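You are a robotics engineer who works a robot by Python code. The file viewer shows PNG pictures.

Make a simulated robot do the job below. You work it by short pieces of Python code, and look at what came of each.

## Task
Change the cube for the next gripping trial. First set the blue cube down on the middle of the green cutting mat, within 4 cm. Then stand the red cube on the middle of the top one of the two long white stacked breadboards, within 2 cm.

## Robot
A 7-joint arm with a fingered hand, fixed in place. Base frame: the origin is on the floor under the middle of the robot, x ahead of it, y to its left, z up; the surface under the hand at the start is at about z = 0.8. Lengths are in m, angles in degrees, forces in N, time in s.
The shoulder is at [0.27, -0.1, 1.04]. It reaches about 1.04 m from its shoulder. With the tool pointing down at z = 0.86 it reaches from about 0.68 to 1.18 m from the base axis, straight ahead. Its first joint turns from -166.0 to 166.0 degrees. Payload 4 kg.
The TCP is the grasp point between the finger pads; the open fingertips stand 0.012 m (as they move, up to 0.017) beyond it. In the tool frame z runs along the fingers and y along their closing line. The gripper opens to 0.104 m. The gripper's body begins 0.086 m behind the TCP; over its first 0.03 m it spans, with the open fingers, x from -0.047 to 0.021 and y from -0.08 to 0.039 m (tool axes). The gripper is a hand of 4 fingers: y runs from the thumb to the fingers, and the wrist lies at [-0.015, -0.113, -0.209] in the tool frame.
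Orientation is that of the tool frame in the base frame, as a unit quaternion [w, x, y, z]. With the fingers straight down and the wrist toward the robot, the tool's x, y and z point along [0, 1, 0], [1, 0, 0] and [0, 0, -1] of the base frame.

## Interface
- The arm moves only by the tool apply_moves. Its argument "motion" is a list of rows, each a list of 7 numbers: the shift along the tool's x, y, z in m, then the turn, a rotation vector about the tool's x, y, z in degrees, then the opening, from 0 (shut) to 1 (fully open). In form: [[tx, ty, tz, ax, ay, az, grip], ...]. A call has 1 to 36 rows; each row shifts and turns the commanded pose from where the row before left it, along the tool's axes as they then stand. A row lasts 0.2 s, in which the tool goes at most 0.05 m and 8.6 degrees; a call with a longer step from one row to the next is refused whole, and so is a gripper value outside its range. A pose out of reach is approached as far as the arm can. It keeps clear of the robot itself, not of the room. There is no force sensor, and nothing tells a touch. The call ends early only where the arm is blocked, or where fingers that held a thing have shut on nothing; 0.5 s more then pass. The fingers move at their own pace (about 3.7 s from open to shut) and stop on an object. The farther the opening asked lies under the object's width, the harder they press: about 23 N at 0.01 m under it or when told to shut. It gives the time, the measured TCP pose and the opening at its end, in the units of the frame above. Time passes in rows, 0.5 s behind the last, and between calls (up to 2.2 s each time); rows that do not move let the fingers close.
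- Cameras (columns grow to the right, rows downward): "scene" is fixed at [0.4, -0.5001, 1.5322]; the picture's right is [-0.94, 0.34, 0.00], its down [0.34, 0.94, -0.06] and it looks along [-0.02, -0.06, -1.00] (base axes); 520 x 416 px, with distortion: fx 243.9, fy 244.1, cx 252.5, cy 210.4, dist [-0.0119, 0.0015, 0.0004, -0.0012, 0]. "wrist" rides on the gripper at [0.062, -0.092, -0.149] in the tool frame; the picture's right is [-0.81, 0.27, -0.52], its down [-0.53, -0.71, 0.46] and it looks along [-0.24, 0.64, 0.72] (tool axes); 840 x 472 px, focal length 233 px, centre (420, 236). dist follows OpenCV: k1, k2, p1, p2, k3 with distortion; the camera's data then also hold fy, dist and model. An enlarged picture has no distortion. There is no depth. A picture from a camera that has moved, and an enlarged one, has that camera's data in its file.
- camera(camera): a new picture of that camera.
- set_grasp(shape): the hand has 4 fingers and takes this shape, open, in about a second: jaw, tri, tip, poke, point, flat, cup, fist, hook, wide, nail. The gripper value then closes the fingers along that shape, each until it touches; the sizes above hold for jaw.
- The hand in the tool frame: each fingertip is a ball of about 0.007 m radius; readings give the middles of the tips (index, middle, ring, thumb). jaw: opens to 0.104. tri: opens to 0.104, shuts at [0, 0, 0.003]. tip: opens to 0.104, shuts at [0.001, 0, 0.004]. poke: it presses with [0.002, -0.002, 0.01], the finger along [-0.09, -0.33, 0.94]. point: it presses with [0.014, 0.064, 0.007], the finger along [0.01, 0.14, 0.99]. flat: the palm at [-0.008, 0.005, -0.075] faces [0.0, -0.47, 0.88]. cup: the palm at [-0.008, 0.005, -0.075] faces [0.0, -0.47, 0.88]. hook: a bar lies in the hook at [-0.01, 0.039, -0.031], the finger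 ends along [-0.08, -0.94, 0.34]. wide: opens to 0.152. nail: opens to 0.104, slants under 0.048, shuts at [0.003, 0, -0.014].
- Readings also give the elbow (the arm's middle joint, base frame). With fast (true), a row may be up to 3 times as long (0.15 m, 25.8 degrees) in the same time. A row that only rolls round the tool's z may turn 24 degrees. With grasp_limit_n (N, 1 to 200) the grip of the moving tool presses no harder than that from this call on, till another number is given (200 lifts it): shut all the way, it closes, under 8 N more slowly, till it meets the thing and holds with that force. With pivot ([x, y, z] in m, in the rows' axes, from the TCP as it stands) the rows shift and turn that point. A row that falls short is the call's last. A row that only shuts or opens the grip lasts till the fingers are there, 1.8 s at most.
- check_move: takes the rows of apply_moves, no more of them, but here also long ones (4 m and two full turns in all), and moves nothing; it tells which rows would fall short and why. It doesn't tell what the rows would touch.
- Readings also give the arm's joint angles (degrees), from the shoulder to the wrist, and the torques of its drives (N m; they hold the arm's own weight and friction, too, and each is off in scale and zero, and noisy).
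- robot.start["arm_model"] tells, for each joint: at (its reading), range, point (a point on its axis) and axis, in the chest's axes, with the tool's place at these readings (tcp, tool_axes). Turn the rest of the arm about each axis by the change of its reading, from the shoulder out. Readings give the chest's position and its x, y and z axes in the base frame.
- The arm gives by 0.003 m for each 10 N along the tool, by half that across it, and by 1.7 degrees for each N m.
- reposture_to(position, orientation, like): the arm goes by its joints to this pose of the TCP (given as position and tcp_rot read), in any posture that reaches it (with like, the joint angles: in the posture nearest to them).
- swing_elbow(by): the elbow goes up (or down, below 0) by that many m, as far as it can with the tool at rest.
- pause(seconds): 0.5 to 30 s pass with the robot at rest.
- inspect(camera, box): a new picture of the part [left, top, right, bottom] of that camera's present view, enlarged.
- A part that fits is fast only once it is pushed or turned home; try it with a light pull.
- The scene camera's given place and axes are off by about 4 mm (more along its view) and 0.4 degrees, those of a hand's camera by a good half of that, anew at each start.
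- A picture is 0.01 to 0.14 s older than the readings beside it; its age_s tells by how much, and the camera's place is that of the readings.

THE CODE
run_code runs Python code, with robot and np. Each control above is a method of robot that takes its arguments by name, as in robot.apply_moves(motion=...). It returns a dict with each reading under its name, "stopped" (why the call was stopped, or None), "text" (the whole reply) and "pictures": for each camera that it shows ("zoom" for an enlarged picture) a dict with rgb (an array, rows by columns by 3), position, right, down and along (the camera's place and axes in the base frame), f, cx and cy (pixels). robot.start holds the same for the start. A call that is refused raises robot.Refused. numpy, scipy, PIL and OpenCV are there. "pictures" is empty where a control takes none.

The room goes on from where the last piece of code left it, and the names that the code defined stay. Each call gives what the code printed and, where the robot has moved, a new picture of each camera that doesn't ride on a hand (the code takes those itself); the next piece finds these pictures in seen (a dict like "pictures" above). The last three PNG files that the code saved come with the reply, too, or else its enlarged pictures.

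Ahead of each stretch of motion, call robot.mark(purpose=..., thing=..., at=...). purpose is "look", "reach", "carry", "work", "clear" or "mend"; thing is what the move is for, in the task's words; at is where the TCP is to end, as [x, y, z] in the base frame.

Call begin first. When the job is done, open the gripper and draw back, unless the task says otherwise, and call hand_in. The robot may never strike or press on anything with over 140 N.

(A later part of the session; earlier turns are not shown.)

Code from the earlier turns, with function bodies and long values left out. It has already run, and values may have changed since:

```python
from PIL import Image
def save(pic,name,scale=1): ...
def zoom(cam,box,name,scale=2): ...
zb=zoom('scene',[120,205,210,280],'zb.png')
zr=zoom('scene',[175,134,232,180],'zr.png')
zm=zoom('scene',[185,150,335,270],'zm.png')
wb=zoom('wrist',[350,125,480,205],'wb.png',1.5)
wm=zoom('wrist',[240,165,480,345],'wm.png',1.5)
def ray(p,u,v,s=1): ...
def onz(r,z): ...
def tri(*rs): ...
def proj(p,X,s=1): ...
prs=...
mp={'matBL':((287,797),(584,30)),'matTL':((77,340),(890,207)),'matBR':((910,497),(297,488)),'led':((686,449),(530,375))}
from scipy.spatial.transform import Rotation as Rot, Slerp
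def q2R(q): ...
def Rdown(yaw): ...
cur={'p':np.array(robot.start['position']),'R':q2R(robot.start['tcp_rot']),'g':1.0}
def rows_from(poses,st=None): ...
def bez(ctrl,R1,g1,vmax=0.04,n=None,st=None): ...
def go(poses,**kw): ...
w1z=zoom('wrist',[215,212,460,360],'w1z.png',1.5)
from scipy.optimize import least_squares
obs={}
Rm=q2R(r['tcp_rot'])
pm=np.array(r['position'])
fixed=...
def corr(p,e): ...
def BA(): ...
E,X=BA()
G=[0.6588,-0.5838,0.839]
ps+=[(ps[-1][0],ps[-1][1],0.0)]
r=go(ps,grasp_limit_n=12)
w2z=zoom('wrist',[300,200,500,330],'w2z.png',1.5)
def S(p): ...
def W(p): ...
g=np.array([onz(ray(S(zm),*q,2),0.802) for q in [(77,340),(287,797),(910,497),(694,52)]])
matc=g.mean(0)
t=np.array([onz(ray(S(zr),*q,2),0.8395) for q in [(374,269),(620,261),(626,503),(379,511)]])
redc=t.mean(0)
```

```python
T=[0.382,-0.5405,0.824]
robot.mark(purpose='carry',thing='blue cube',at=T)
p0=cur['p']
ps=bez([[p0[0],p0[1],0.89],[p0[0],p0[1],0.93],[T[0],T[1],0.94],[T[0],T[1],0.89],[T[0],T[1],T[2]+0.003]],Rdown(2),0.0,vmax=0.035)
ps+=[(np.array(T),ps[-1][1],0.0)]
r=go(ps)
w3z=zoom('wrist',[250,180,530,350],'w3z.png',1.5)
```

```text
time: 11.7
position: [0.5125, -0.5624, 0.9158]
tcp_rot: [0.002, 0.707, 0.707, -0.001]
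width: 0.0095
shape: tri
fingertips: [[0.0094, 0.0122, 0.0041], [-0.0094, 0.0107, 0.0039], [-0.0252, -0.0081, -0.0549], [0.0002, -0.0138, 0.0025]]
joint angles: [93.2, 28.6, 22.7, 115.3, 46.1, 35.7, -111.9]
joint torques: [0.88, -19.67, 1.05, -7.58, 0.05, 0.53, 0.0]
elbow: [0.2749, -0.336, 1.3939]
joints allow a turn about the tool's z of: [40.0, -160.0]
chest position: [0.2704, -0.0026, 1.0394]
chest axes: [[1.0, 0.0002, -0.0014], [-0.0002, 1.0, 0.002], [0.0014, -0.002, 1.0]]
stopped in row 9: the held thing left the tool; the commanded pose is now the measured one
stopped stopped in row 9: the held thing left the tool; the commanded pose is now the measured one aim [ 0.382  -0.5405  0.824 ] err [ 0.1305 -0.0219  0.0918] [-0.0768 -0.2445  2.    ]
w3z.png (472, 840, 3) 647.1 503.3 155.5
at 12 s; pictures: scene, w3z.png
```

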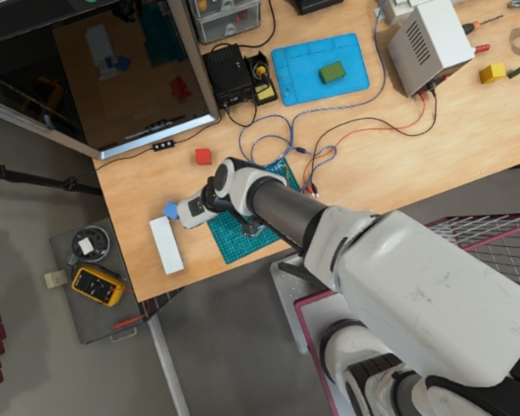

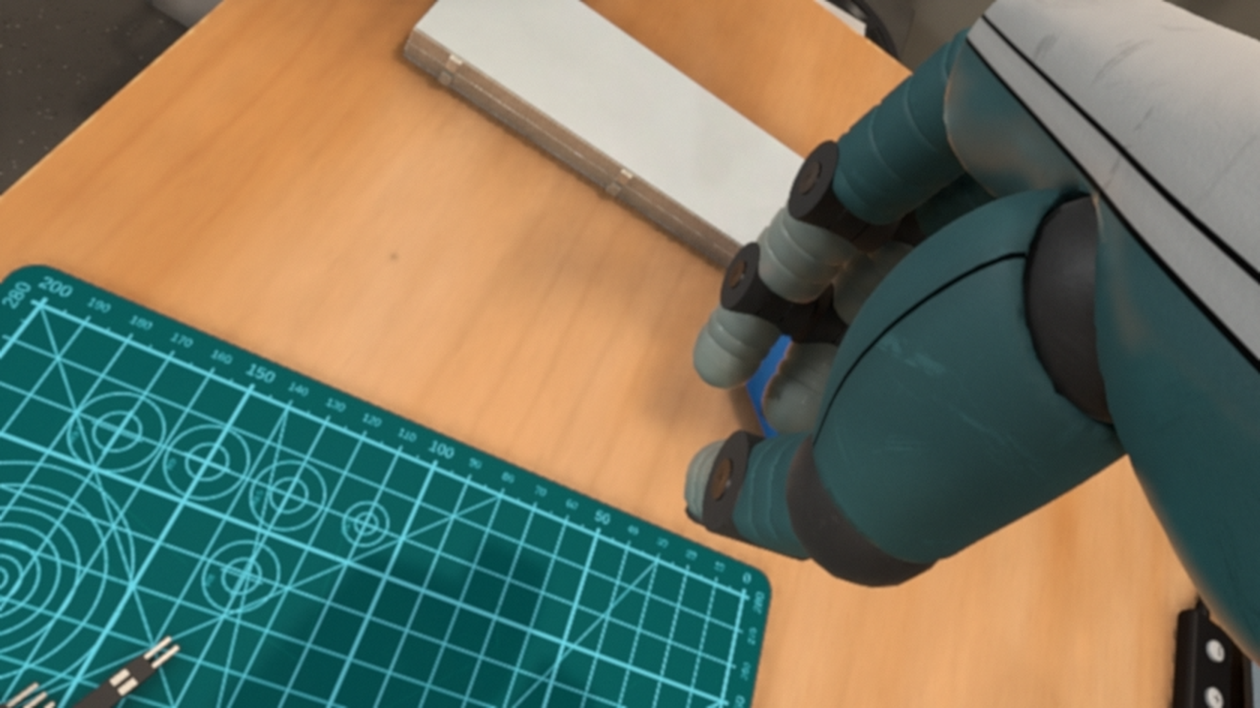

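```python
cur.update(p=np.array(r['position']),R=q2R(r['tcp_rot']),g=0.0)
zb2=zoom('scene',[120,190,225,280],'zb2.png')
zb3=zoom('scene',[145,188,200,232],'zb3.png')
im=Image.fromarray(w2z['rgb']).crop((300,80,650,472)).resize((1050,1176),Image.LANCZOS); im.save('g.png')
```

```text
zb2.png (417, 520, 3) 1128.7 630.6 94.7
zb3.png (417, 520, 3) 2301.4 1014.9 212.6
at 12 s; pictures: zb2.png, zb3.png, g.png
```

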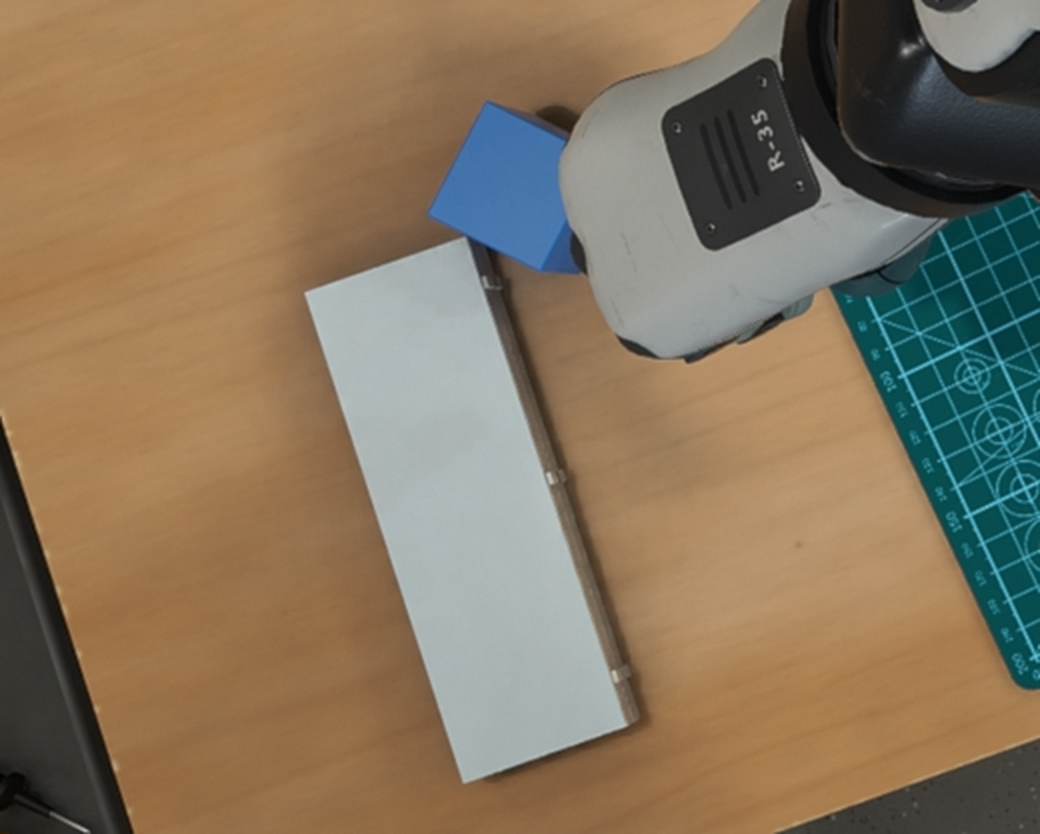

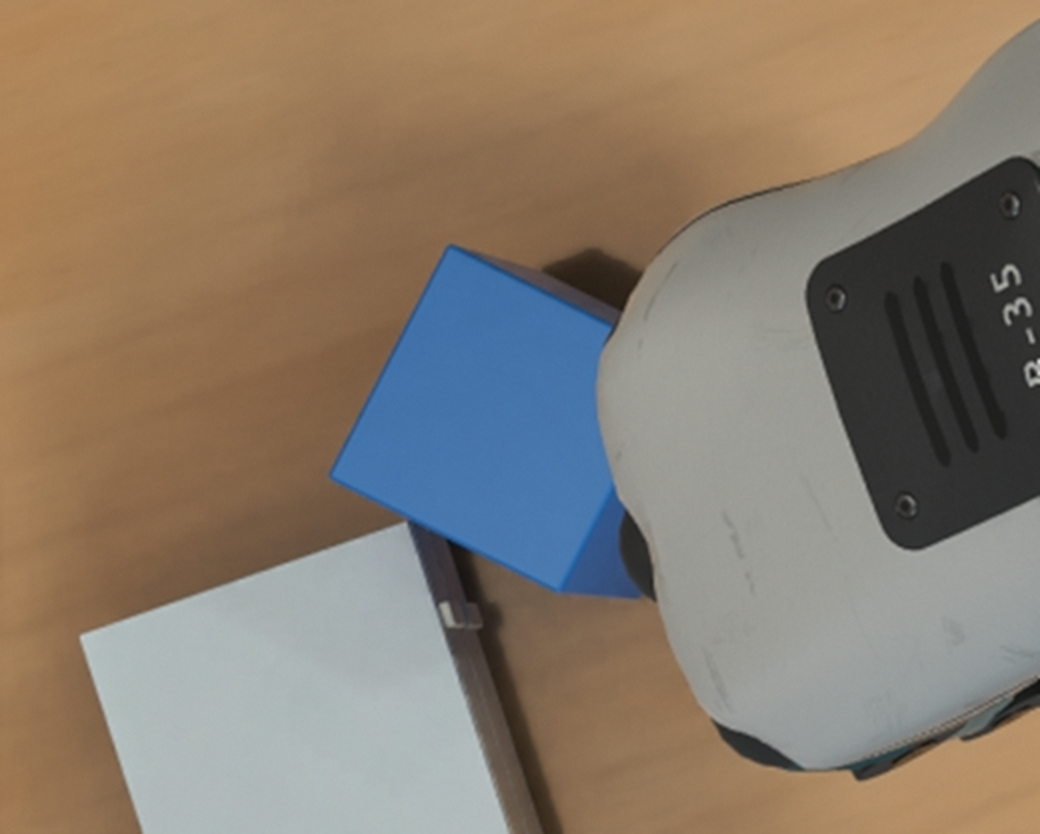

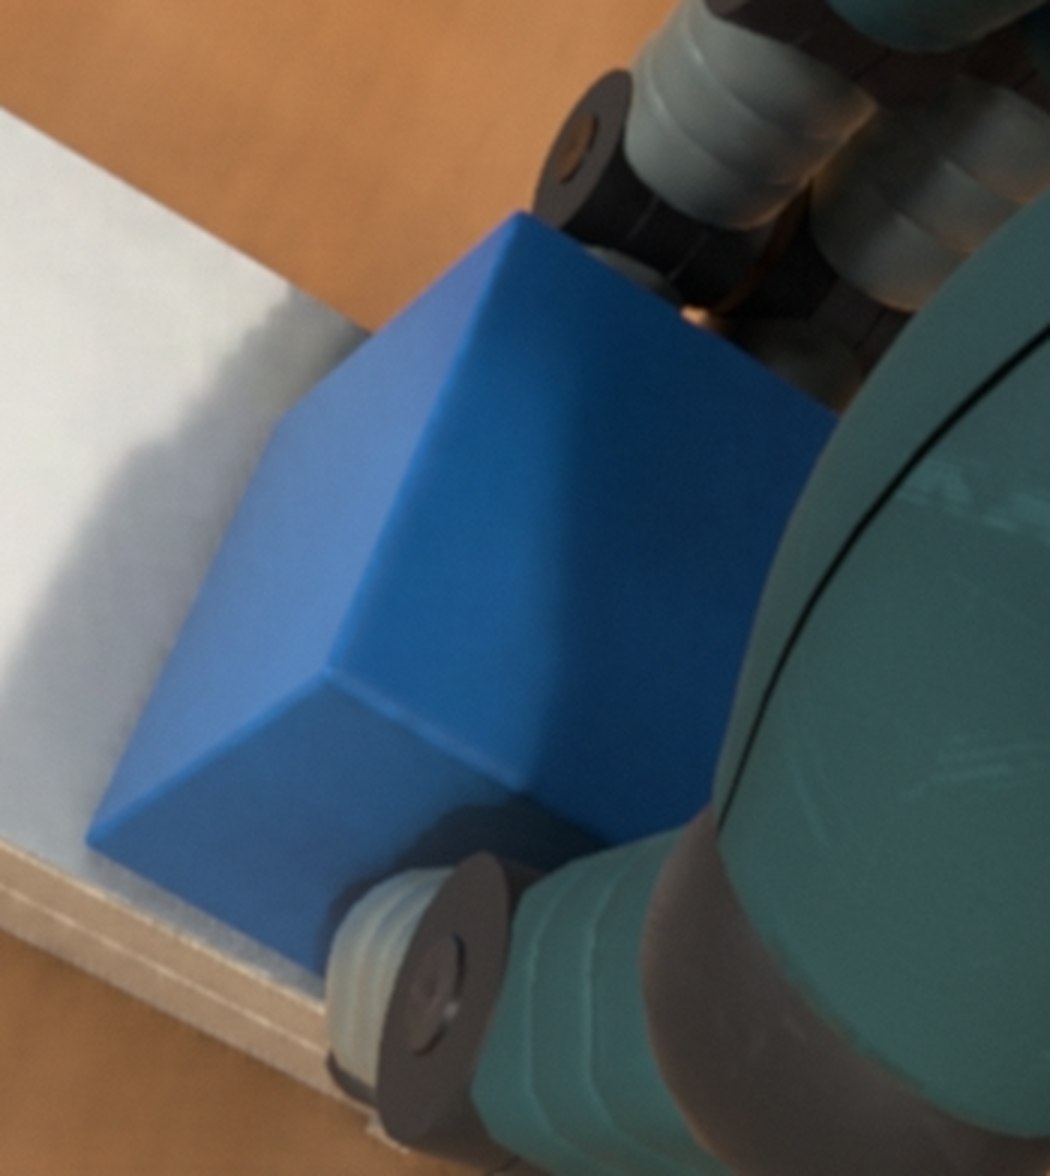

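```python
t=np.array([onz(ray(S(zb3),*q,2),0.8395) for q in [(449,244),(330,476),(560,592)]]); print(t,np.linalg.norm(t[0]-t[1]),np.linalg.norm(t[2]-t[1]))
bc=(t[0]+t[2])/2; print('centre',bc,np.degrees(np.arctan2(*(t[1]-t[0])[[1,0]])),np.degrees(np.arctan2(*(t[1]-t[2])[[1,0]])))
bb=np.array([onz(ray(S(zb2),*q,2),0.8165) for q in [(304,294),(467,237),(626,725),(464,783)]]); print(bb,bb.mean(0))
def toolpt(p,q,s,pos,R,x):
    o,d=ray(W(p),*q,s); o=R.inv().apply(o-np.array(pos)); d=R.inv().apply(d); return o+d*(x-o[0])/d[0]
Rg=q2R([0.001,0.715,0.699,-0.001]); pg=[0.6578,-0.5836,0.8408]
for nm,q,x in [('idx DIP',(738,192),0.017),('idx PIP',(828,75),0.018),('thumb IP',(666,610),0.010),('thumb IP',(666,610),0.016)]:
    print(nm,toolpt(w2z,q,1.5,pg,Rg,x))
for P in ([0.6773,-0.5632,0.856],[0.6387,-0.5621,0.856]): print(Rg.inv().apply(np.array(P)-pg))
for tp in [[0.0085,0.0231,0.0035],[-0.0078,0.0223,0.0045],[-0.0003,-0.0274,0.003]]: print(proj(W(w2z),pg+Rg.apply(tp),1.5))
wf=zoom('wrist',[370,215,480,325],'wf.png',1.5)
```

```text
[[ 0.6077 -0.6476  0.8395]
 [ 0.6358 -0.6204  0.8395]
 [ 0.6086 -0.592   0.8395]] 0.039170463405588135 0.039236922951698054
centre [ 0.6081 -0.6198  0.8395] 44.085817248027716 -46.22741294975467
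[[ 0.6886 -0.6137  0.8165]
 [ 0.6341 -0.6134  0.8165]
 [ 0.6357 -0.4513  0.8165]
 [ 0.6894 -0.4514  0.8165]] [ 0.662  -0.5324  0.8165]
idx DIP [ 0.017  0.032 -0.01 ]
idx PIP [ 0.018   0.0406 -0.032 ]
thumb IP [ 0.01   -0.0352 -0.0192]
thumb IP [ 0.016  -0.0417 -0.0339]
[ 0.0208  0.019  -0.0153]
[ 0.021  -0.0196 -0.0153]
[721.7684 301.5373]
[800.5041 360.2805]
[669.3332 627.8427]
wf.png (472, 840, 3) 1000.1 398.5 90.1
at 12 s; pictures: wf.png
```

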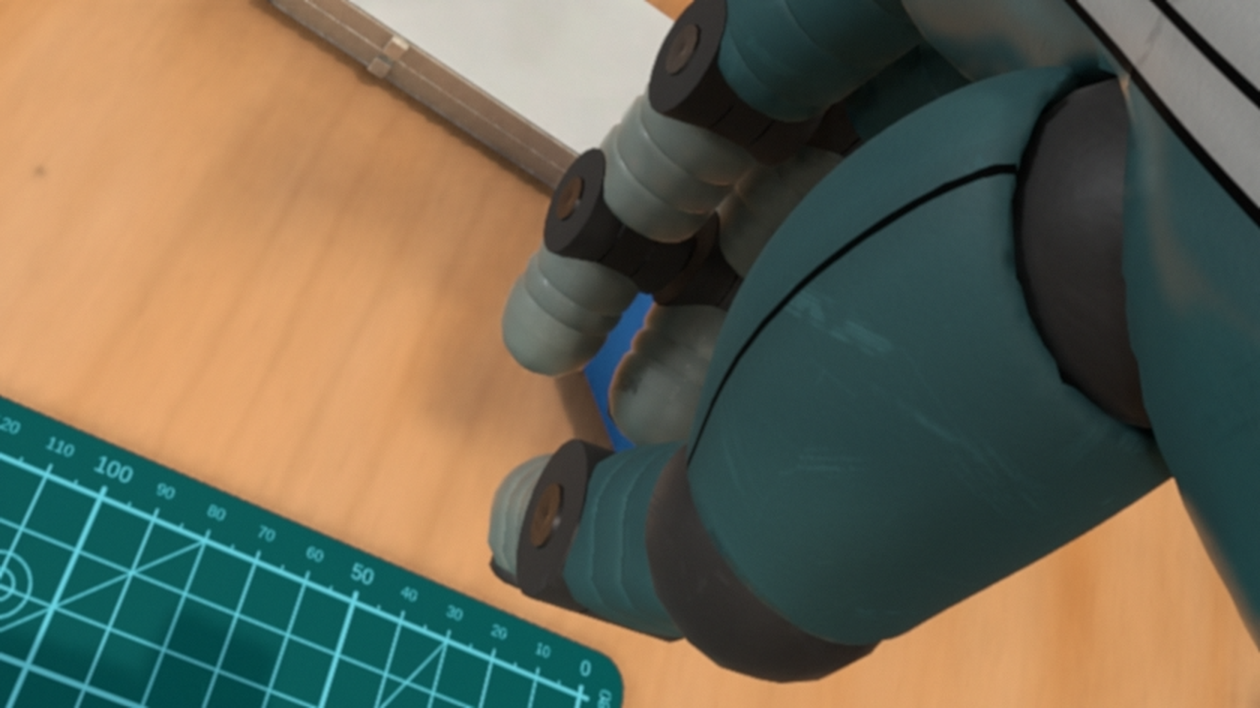

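```python
cur['g']=0.7
ps=bez([[0.57,-0.597,0.925],[bc[0],bc[1],0.915],[bc[0],bc[1],0.875]],Rdown(-46),0.7,n=11)
c=robot.check_move(motion=rows_from(ps+[(np.array([bc[0],bc[1],0.82]),Rdown(-46),0.7)])); print(c['text'])
if 'every row is in reach' in c['text']:
    robot.mark(purpose='mend',thing='blue cube',at=[float(bc[0]),float(bc[1]),0.82])
    r=go(ps)
    w4z=zoom('wrist',[300,200,500,350],'w4z.png',1.5)
    for P in t: print(proj(W(w4z),P,1.5))
```

```text
every row is in reach
fingertips at the last pose, as now bent (base frame): [[0.622, -0.62, 0.817], [0.608, -0.632, 0.817], [0.585, -0.63, 0.876], [0.601, -0.611, 0.818]]
time: 14.5
position: [0.6077, -0.619, 0.8771]
tcp_rot: [-0.001, 0.927, 0.374, -0.001]
width: 0.0752
shape: tri
fingertips: [[0.009, 0.0423, 0.0042], [-0.0091, 0.0431, 0.0037], [-0.0252, -0.0081, -0.0549], [0.0, -0.0451, 0.0038]]
joint angles: [79.2, 34.8, 23.2, 112.7, 63.7, -2.6, -82.3]
joint torques: [1.72, -22.78, 1.79, -7.7, -0.32, -0.15, -0.03]
elbow: [0.3343, -0.3649, 1.3689]
joints allow a turn about the tool's z of: [350.0, -200.0]
chest position: [0.2704, -0.0027, 1.0394]
chest axes: [[1.0, 0.0, -0.0015], [0.0, 1.0, 0.0021], [0.0015, -0.0021, 1.0]]
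stopped None aim [ 0.6081 -0.6198  0.875 ] err [-0.0004  0.0008  0.0021] [ 0.1492 -0.0633  0.0566]
w4z.png (472, 840, 3) 733.4 482.9 113.3
[737.9748 408.9221]
[578.482  314.2755]
[496.7585 491.9715]
at 14 s; pictures: scene, w4z.png
```

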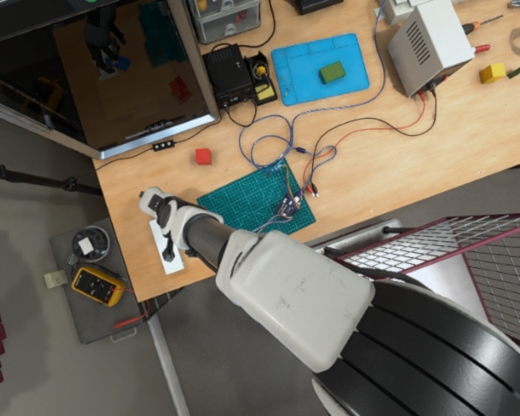

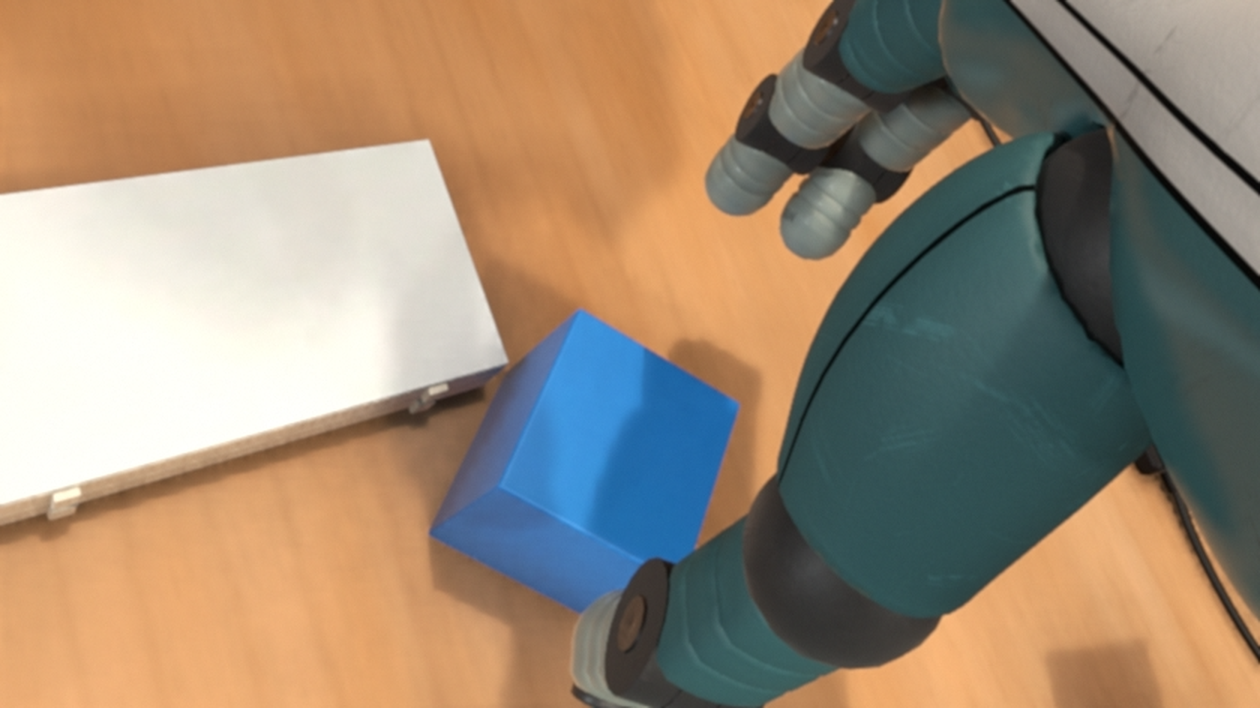

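```python
G=[float(bc[0])+0.0007,float(bc[1])-0.001,0.8175]
robot.mark(purpose='mend',thing='blue cube',at=G)
ps=bez([G],Rdown(-46),0.6,n=5)
ps+=[(ps[-1][0],ps[-1][1],0.0)]
r=go(ps,grasp_limit_n=200)
h0=zoom('wrist',[350,220,480,330],'h0.png',1.5)
```

```text
time: 17.8
position: [0.6095, -0.6204, 0.8184]
tcp_rot: [-0.001, 0.927, 0.374, -0.001]
width: 0.0314
shape: tri
fingertips: [[0.0084, 0.0229, 0.0047], [-0.0088, 0.0233, 0.0036], [-0.025, -0.0073, -0.06], [-0.0003, -0.0265, 0.0033]]
joint angles: [89.7, 46.0, 37.6, 112.8, 54.8, -14.6, -81.7]
joint torques: [1.06, -24.1, 3.67, -6.45, -0.38, -0.11, 0.04]
elbow: [0.2945, -0.4256, 1.31]
joints allow a turn about the tool's z of: [350.0, -200.0]
chest position: [0.2704, -0.0028, 1.0394]
chest axes: [[1.0, 0.0, -0.0014], [0.0, 1.0, 0.0022], [0.0014, -0.0022, 1.0]]
stopped None aim [ 0.6088 -0.6208  0.8175] err [0.0007 0.0004 0.0009] [ 0.1492 -0.0633  0.0566]
h0.png (472, 840, 3) 1000.1 441.5 68.7
at 18 s; pictures: scene, h0.png
```

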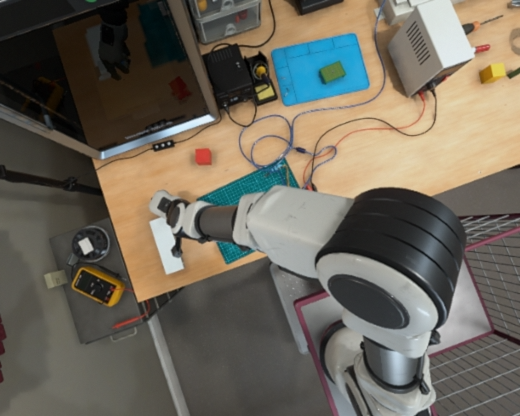

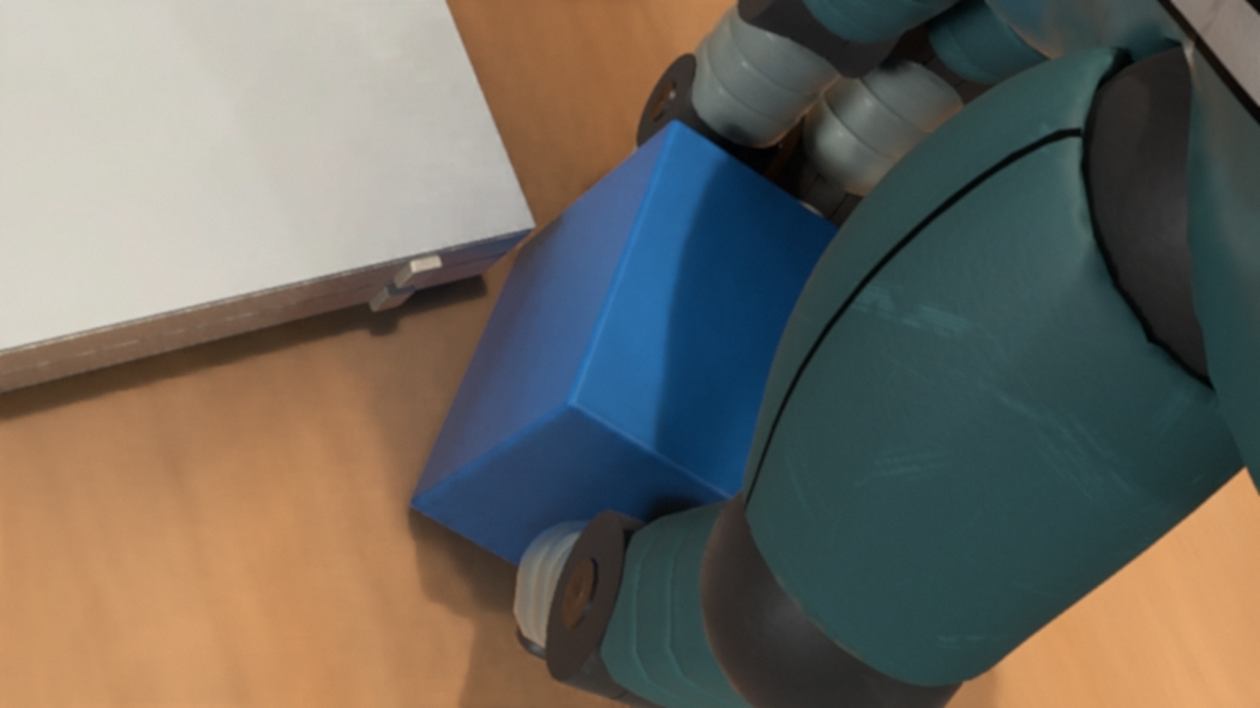

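```python
T=[0.382,-0.5405,0.819]
robot.mark(purpose='carry',thing='blue cube',at=T)
r=go(bez([cur['p']+[-0.002,0,0.02]],Rdown(-46),0.0,n=5))
h1=zoom('wrist',[350,220,480,330],'h1.png',1.5)
```

```text
time: 19.3
position: [0.6068, -0.6197, 0.8382]
tcp_rot: [0.0, 0.927, 0.374, 0.0]
width: 0.0305
shape: tri
fingertips: [[0.0084, 0.0229, 0.0047], [-0.0106, 0.0225, 0.0043], [-0.0252, -0.004, -0.0649], [0.0009, -0.027, 0.0025]]
joint angles: [87.8, 42.2, 34.7, 113.0, 58.0, -11.2, -82.5]
joint torques: [0.61, -23.93, 3.28, -6.78, -0.27, 0.06, -0.03]
elbow: [0.3056, -0.4064, 1.3321]
joints allow a turn about the tool's z of: [350.0, -200.0]
chest position: [0.2704, -0.0028, 1.0394]
chest axes: [[1.0, 0.0, -0.0015], [0.0, 1.0, 0.0022], [0.0015, -0.0022, 1.0]]
stopped None aim [ 0.6068 -0.6208  0.8375] err [-0.      0.0011  0.0007] [0.     0.     0.0566]
h1.png (472, 840, 3) 1000.1 441.5 68.7
at 19 s; pictures: scene, h1.png
```

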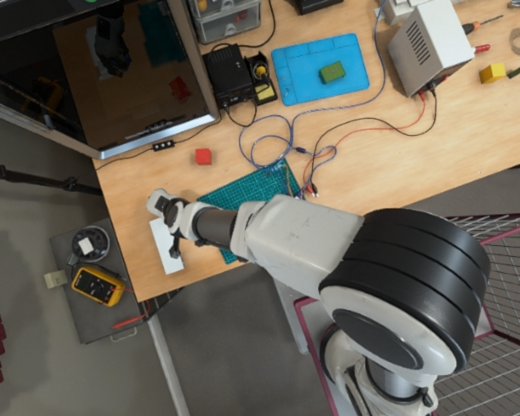

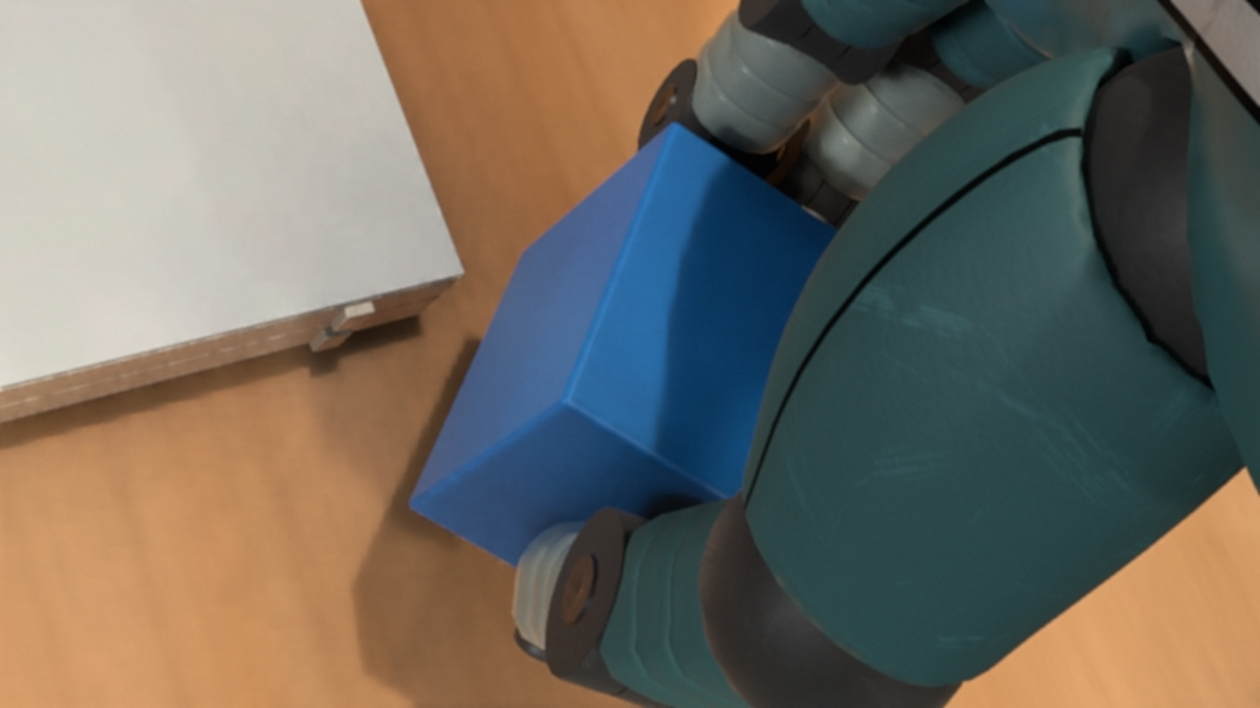

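```python
p0=cur['p']
T=[0.382,-0.5405,0.8192]
ps=bez([[p0[0]-0.03,p0[1]+0.005,0.865],[T[0]+0.02,T[1]-0.01,0.865],[T[0],T[1],0.86],[T[0],T[1],T[2]+0.006]],Rdown(-3),0.0,n=15)
ps+=[(np.array(T)+[0,0,dz],ps[-1][1],0.0) for dz in (0.003,0)]
c=robot.check_move(motion=rows_from(ps)); print(c['text'])
if 'every row is in reach' in c['text']:
    robot.mark(purpose='carry',thing='blue cube',at=T)
    r=go(ps)
    h2=zoom('wrist',[350,220,480,330],'h2.png',1.5)
    h2w=zoom('wrist',[200,180,560,440],'h2w.png',1.5)
```

```text
every row is in reach
fingertips at the last pose, as now bent (base frame): [[0.406, -0.533, 0.815], [0.404, -0.551, 0.815], [0.377, -0.564, 0.885], [0.356, -0.537, 0.816]]
time: 22.9
position: [0.3826, -0.5388, 0.82]
tcp_rot: [0.002, 0.726, 0.687, -0.001]
width: 0.0305
shape: tri
fingertips: [[0.008, 0.0215, 0.0038], [-0.0106, 0.0225, 0.0043], [-0.0252, -0.004, -0.0649], [-0.0006, -0.0263, 0.0025]]
joint angles: [125.3, 43.2, 43.1, 124.5, 25.9, 21.4, -112.5]
joint torques: [0.86, -19.22, 3.8, -3.94, -0.11, 0.21, -0.05]
elbow: [0.1136, -0.3705, 1.3318]
joints allow a turn about the tool's z of: [360.0, -170.0]
chest position: [0.27, -0.0026, 1.0395]
chest axes: [[1.0, 0.0, -0.0011], [0.0, 1.0, 0.002], [0.0011, -0.002, 1.0]]
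stopped None aim [ 0.382  -0.5405  0.8192] err [0.0006 0.0017 0.0008] [-0.0874 -0.241   0.162 ]
h2.png (472, 840, 3) 1000.1 441.5 68.7
h2w.png (472, 840, 3) 423.1 492.6 101.7
at 23 s; pictures: scene, h2.png, h2w.png
```

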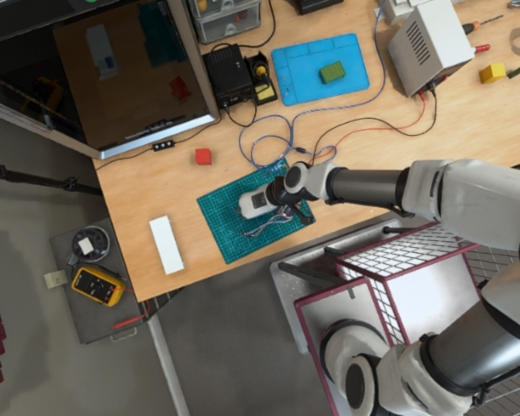

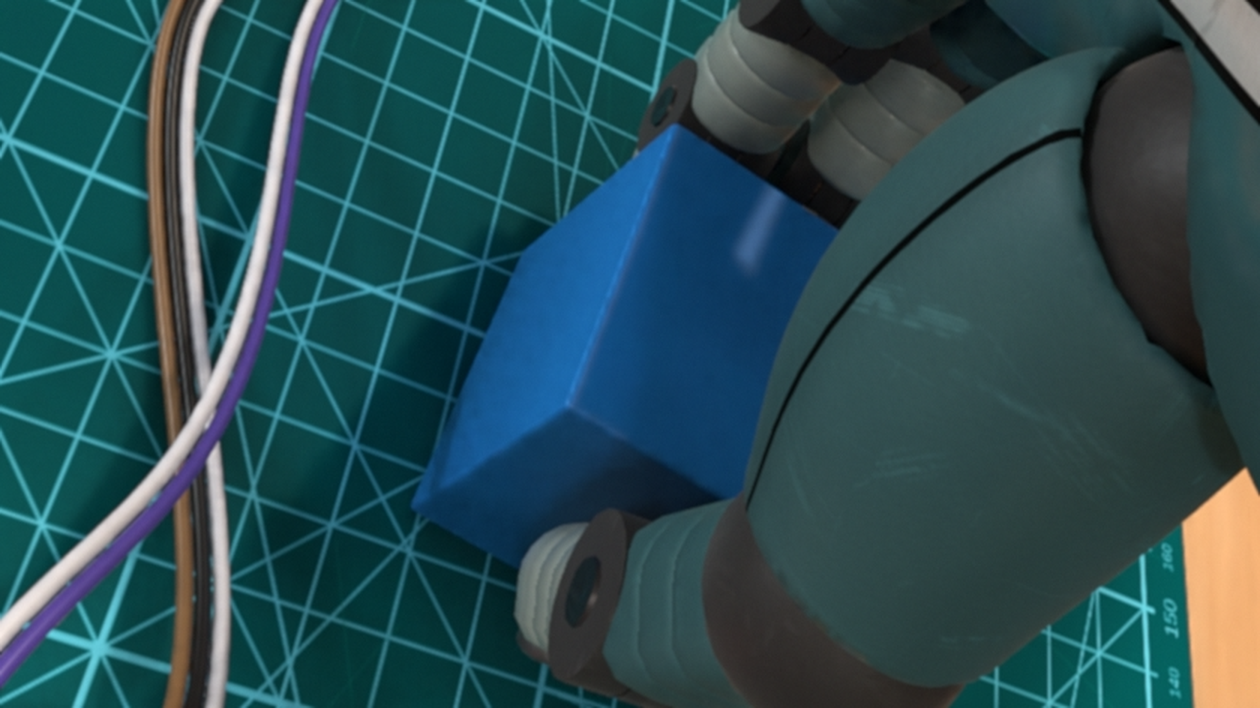

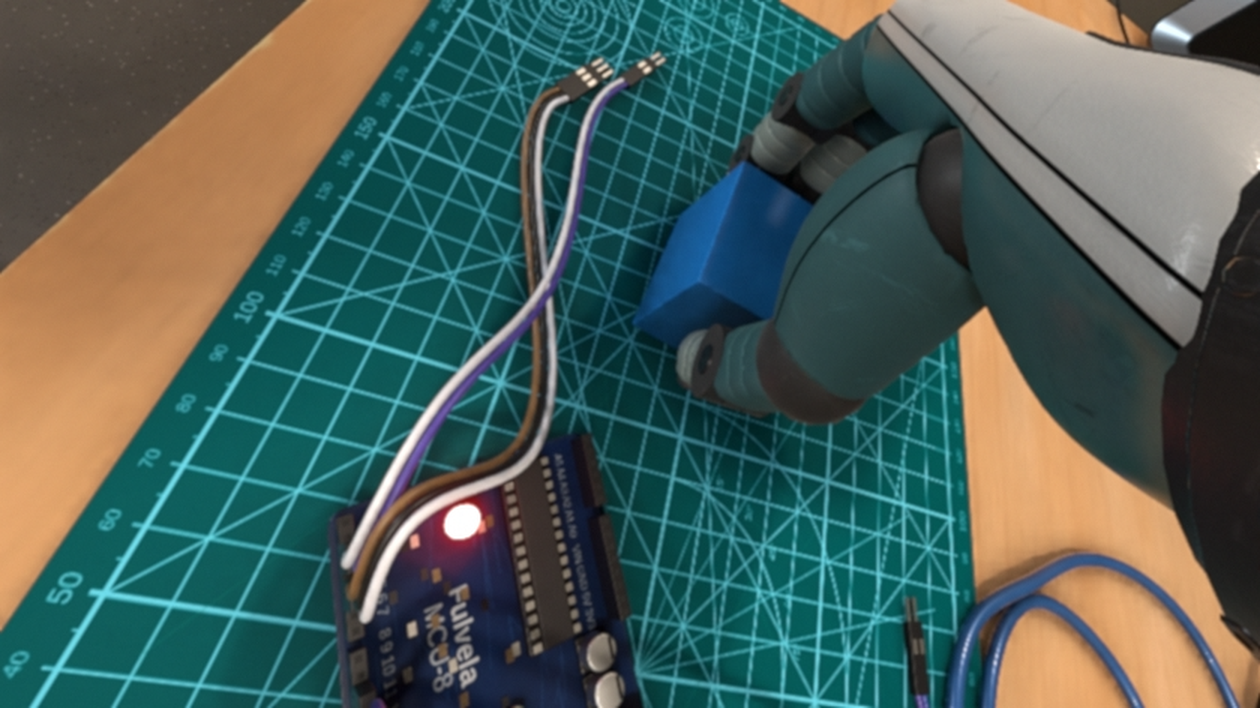

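```python
p0=cur['p'].copy()
robot.mark(purpose='clear',thing='blue cube',at=[float(p0[0]),float(p0[1]),0.865])
ps=[(p0,cur['R'],0.6)]+[(np.array([p0[0],p0[1],z]),cur['R'],0.6) for z in (0.826,0.843,0.865)]
st={'p':ps[-1][0],'R':cur['R'],'g':0.6}
ps2=bez([[p0[0],p0[1],0.91],[redc[0],redc[1],0.93],[redc[0],redc[1],0.875]],Rdown(-18),0.66,n=10,st=st)
c=robot.check_move(motion=rows_from(ps+ps2+[(np.array([redc[0],redc[1],0.8175]),Rdown(-18),0.6)])); print(c['text'])
if 'every row is in reach' in c['text']:
    r=go(ps)
    if not r['stopped']:
        robot.mark(purpose='reach',thing='red cube',at=[float(redc[0]),float(redc[1]),0.8175])
        r=go(ps2)
    w5z=zoom('wrist',[300,200,500,350],'w5z.png',1.5)
    rt=np.array([onz(ray(S(zr),*q,2),0.8395) for q in [(374,269),(620,261),(626,503),(379,511)]])
    for P in rt: print(proj(W(w5z),P,1.5))
    zs=zoom('scene',[130,90,340,270],'zs.png')
```

```text
every row is in reach
fingertips at the last pose, as now bent (base frame): [[0.498, -0.738, 0.815], [0.492, -0.756, 0.815], [0.463, -0.762, 0.885], [0.45, -0.731, 0.815]]
time: 25.2
position: [0.3818, -0.5392, 0.8657]
tcp_rot: [0.002, 0.726, 0.687, -0.001]
width: 0.0633
shape: tri
fingertips: [[0.0089, 0.0382, 0.0049], [-0.0077, 0.0382, 0.0038], [-0.0254, -0.0068, -0.0558], [-0.0001, -0.0385, 0.0022]]
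joint angles: [126.7, 37.1, 44.9, 124.2, 26.8, 26.8, -109.7]
joint torques: [0.67, -18.8, 3.42, -5.74, 0.08, 0.49, -0.02]
elbow: [0.126, -0.3403, 1.36]
joints allow a turn about the tool's z of: [360.0, -170.0]
chest position: [0.2701, -0.0026, 1.0395]
chest axes: [[1.0, 0.0, -0.0011], [0.0, 1.0, 0.002], [0.0011, -0.002, 1.0]]
stopped None aim [ 0.382  -0.5405  0.865 ] err [-0.0002  0.0013  0.0007] [-0.0874 -0.241   0.162 ]
time: 27.6
position: [0.4743, -0.7399, 0.8757]
tcp_rot: [-0.002, 0.808, 0.59, 0.0]
width: 0.0696
shape: tri
fingertips: [[0.0087, 0.0411, 0.0037], [-0.0084, 0.0414, 0.0037], [-0.0254, -0.0068, -0.0558], [-0.0004, -0.0416, 0.0029]]
joint angles: [100.8, 47.5, 29.4, 89.6, 22.9, 32.2, -83.2]
joint torques: [1.67, -27.23, 3.46, -8.51, 0.22, -0.12, 0.0]
elbow: [0.2272, -0.4327, 1.3017]
joints allow a turn about the tool's z of: [240.0, -130.0]
chest position: [0.2702, -0.003, 1.0395]
chest axes: [[1.0, 0.0001, -0.0013], [0.0, 1.0, 0.0025], [0.0013, -0.0025, 1.0]]
stopped None aim [ 0.474 -0.74   0.875] err [0.0003 0.0001 0.0007] [ 0.1853  0.1346 -0.2737]
w5z.png (472, 840, 3) 733.4 482.9 113.3
[736.0071 413.182 ]
[677.7831 595.672 ]
[494.3027 497.7556]
[576.382 318.564]
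zs.png (417, 520, 3) 563.3 300.1 279.2
at 28 s; pictures: scene, w5z.png, zs.png
```

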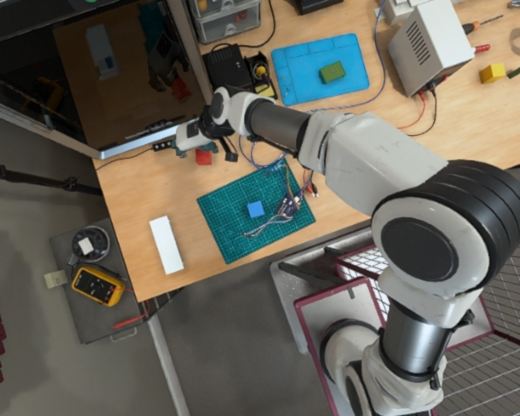

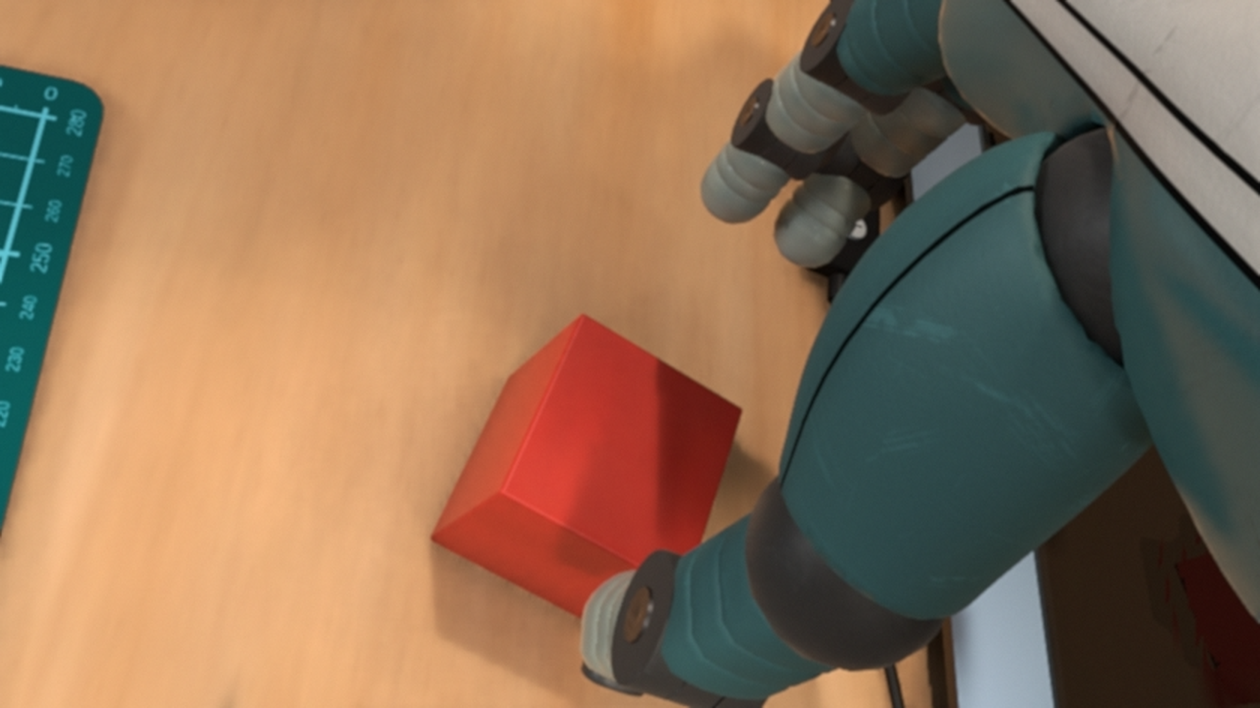

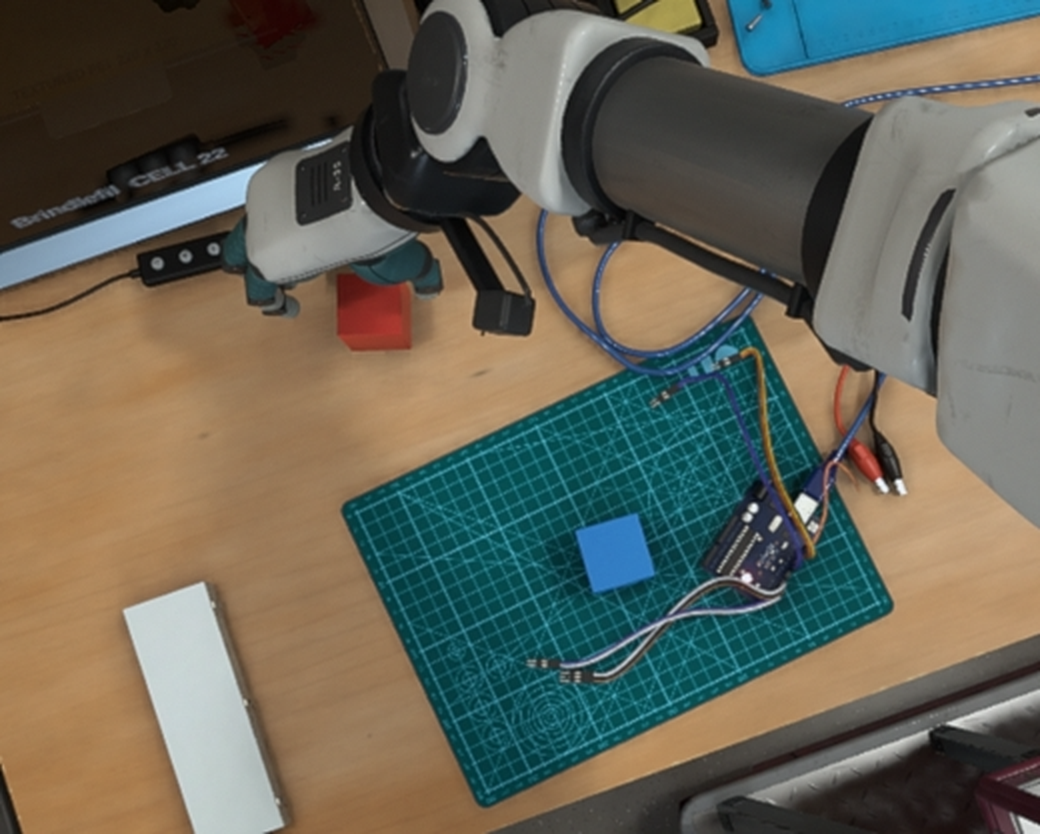

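```python
G=[float(redc[0])+0.0012,float(redc[1])-0.0008,0.8175]
robot.mark(purpose='reach',thing='red cube',at=G)
ps=bez([G],Rdown(-18),0.6,n=5)
ps+=[(ps[-1][0],ps[-1][1],0.0)]
r=go(ps)
k0=zoom('wrist',[350,220,480,330],'k0.png',1.5)
T=[0.6622,-0.533,0.8333]
if not r['stopped'] and 0.027<r['width']<0.04:
    robot.mark(purpose='carry',thing='red cube',at=T)
    r=go(bez([cur['p']+[0,0.002,0.022]],Rdown(-18),0.0,n=5))
    k1=zoom('wrist',[350,220,480,330],'k1.png',1.5)
```

```text
time: 30.9
position: [0.4764, -0.7401, 0.8185]
tcp_rot: [0.0, 0.808, 0.59, 0.0]
width: 0.0307
shape: tri
fingertips: [[0.0078, 0.0218, 0.0046], [-0.009, 0.0221, 0.0046], [-0.0253, -0.0068, -0.0606], [-0.0005, -0.0266, 0.0021]]
joint angles: [101.1, 53.2, 30.2, 90.0, 22.6, 27.2, -86.3]
joint torques: [1.45, -28.34, 3.54, -7.67, 0.04, 0.04, 0.04]
elbow: [0.2203, -0.4601, 1.2672]
joints allow a turn about the tool's z of: [70.0, -130.0]
chest position: [0.2723, -0.0029, 1.0391]
chest axes: [[1.0, 0.0, -0.0013], [0.0, 1.0, 0.0026], [0.0013, -0.0026, 1.0]]
stopped None aim [ 0.4752 -0.7408  0.8175] err [0.0012 0.0007 0.001 ] [ 0.      0.     -0.2737]
k0.png (472, 840, 3) 1000.1 441.5 68.7
time: 32.2
position: [0.4758, -0.7373, 0.8404]
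tcp_rot: [0.0, 0.808, 0.59, 0.0]
width: 0.0308
shape: tri
fingertips: [[0.0078, 0.0218, 0.0046], [-0.009, 0.0221, 0.0046], [-0.0248, -0.0047, -0.0649], [-0.0005, -0.0266, 0.0021]]
joint angles: [101.1, 50.8, 30.1, 90.2, 22.6, 28.8, -85.1]
joint torques: [0.89, -28.15, 3.35, -8.56, 0.03, 0.11, 0.12]
elbow: [0.2219, -0.4491, 1.2816]
joints allow a turn about the tool's z of: [70.0, -130.0]
chest position: [0.2723, -0.0028, 1.0391]
chest axes: [[1.0, 0.0, -0.0013], [0.0, 1.0, 0.0025], [0.0013, -0.0025, 1.0]]
stopped None aim [ 0.4752 -0.7388  0.8395] err [0.0006 0.0015 0.0009] [ 0.      0.     -0.2737]
k1.png (472, 840, 3) 1000.1 441.5 68.7
at 32 s; pictures: scene, k0.png, k1.png
```

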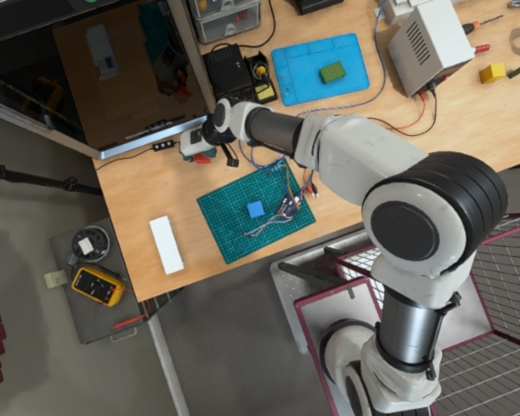

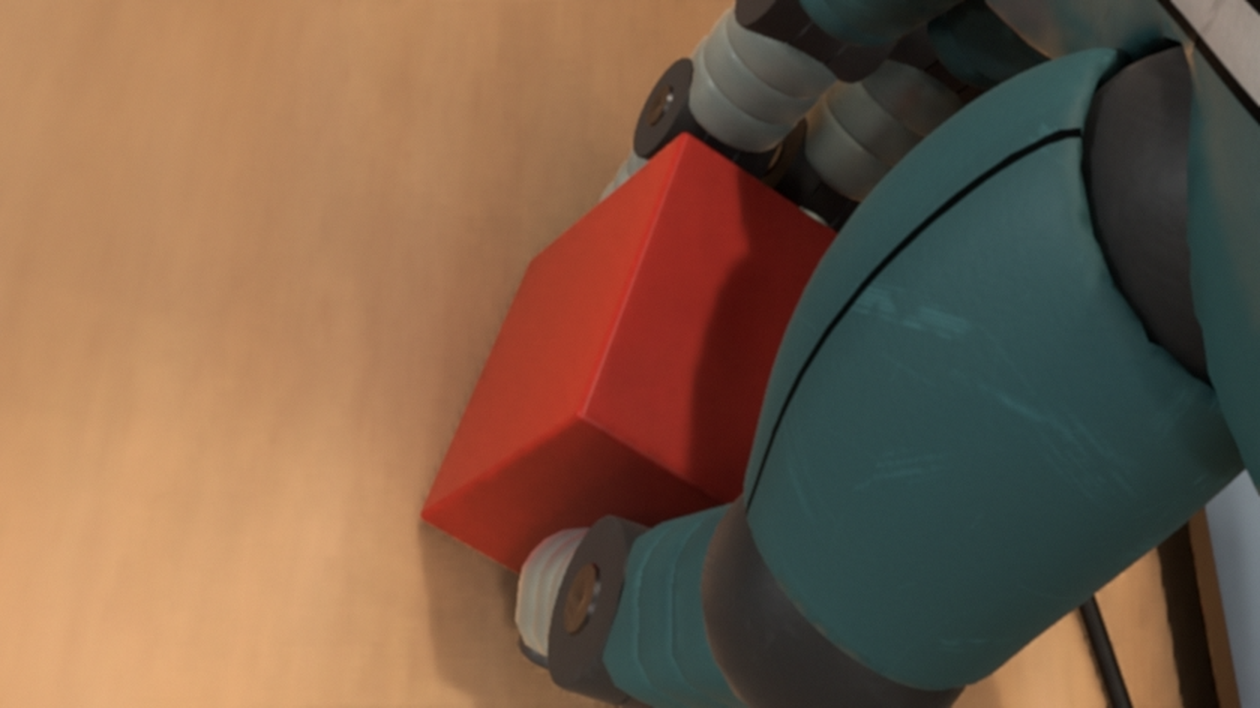

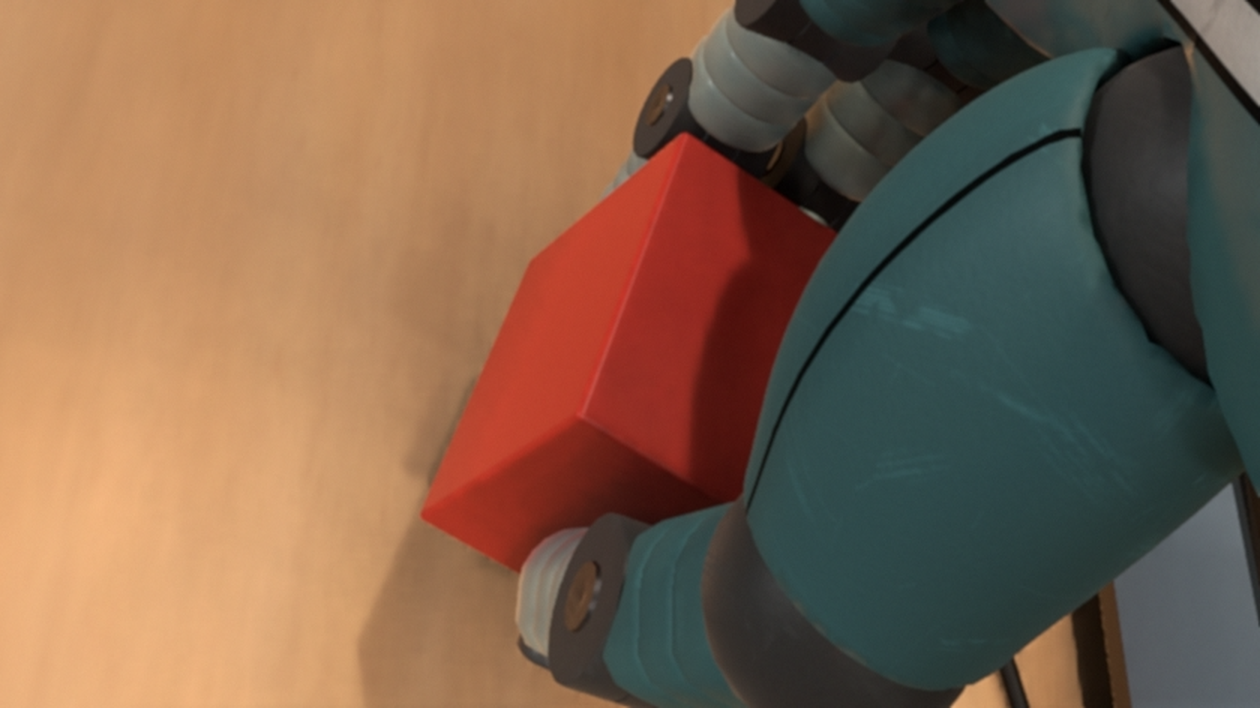

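```python
p0=cur['p']
T=[0.6632,-0.5330,0.8335]
ps=bez([[p0[0]+0.02,p0[1]+0.025,0.875],[T[0]-0.02,T[1]-0.02,0.885],[T[0],T[1],0.878],[T[0],T[1],T[2]+0.006]],Rdown(-0.5),0.0,n=16)
ps+=[(np.array(T)+[0,0,dz],ps[-1][1],0.0) for dz in (0.003,0)]
c=robot.check_move(motion=rows_from(ps)); print(c['text'])
if 'every row is in reach' in c['text']:
    robot.mark(purpose='carry',thing='red cube',at=T)
    r=go(ps)
    k2=zoom('wrist',[350,220,480,330],'k2.png',1.5)
    k2w=zoom('wrist',[260,170,520,350],'k2w.png',1.5)
```

```text
every row is in reach
fingertips at the last pose, as now bent (base frame): [[0.685, -0.523, 0.83], [0.685, -0.541, 0.831], [0.658, -0.557, 0.9], [0.636, -0.532, 0.831]]
time: 36.2
position: [0.6639, -0.5301, 0.8353]
tcp_rot: [0.002, 0.712, 0.702, -0.001]
width: 0.0308
shape: tri
fingertips: [[0.0078, 0.0218, 0.0046], [-0.009, 0.0221, 0.0046], [-0.0248, -0.0047, -0.0649], [-0.0005, -0.0266, 0.0021]]
joint angles: [87.6, 45.6, 39.7, 110.7, 23.1, 12.4, -83.5]
joint torques: [1.77, -23.46, 4.61, -6.14, -0.12, -0.13, 0.02]
elbow: [0.3102, -0.4222, 1.313]
joints allow a turn about the tool's z of: [360.0, -170.0]
chest position: [0.2725, -0.0025, 1.039]
chest axes: [[1.0, 0.0, -0.0015], [0.0, 1.0, 0.0022], [0.0015, -0.0022, 1.0]]
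stopped None aim [ 0.6632 -0.533   0.8335] err [0.0007 0.0029 0.0018] [-0.0821 -0.2428  0.3104]
k2.png (472, 840, 3) 1000.1 441.5 68.7
k2w.png (472, 840, 3) 611.2 498.7 173.1
at 36 s; pictures: scene, k2.png, k2w.png
```

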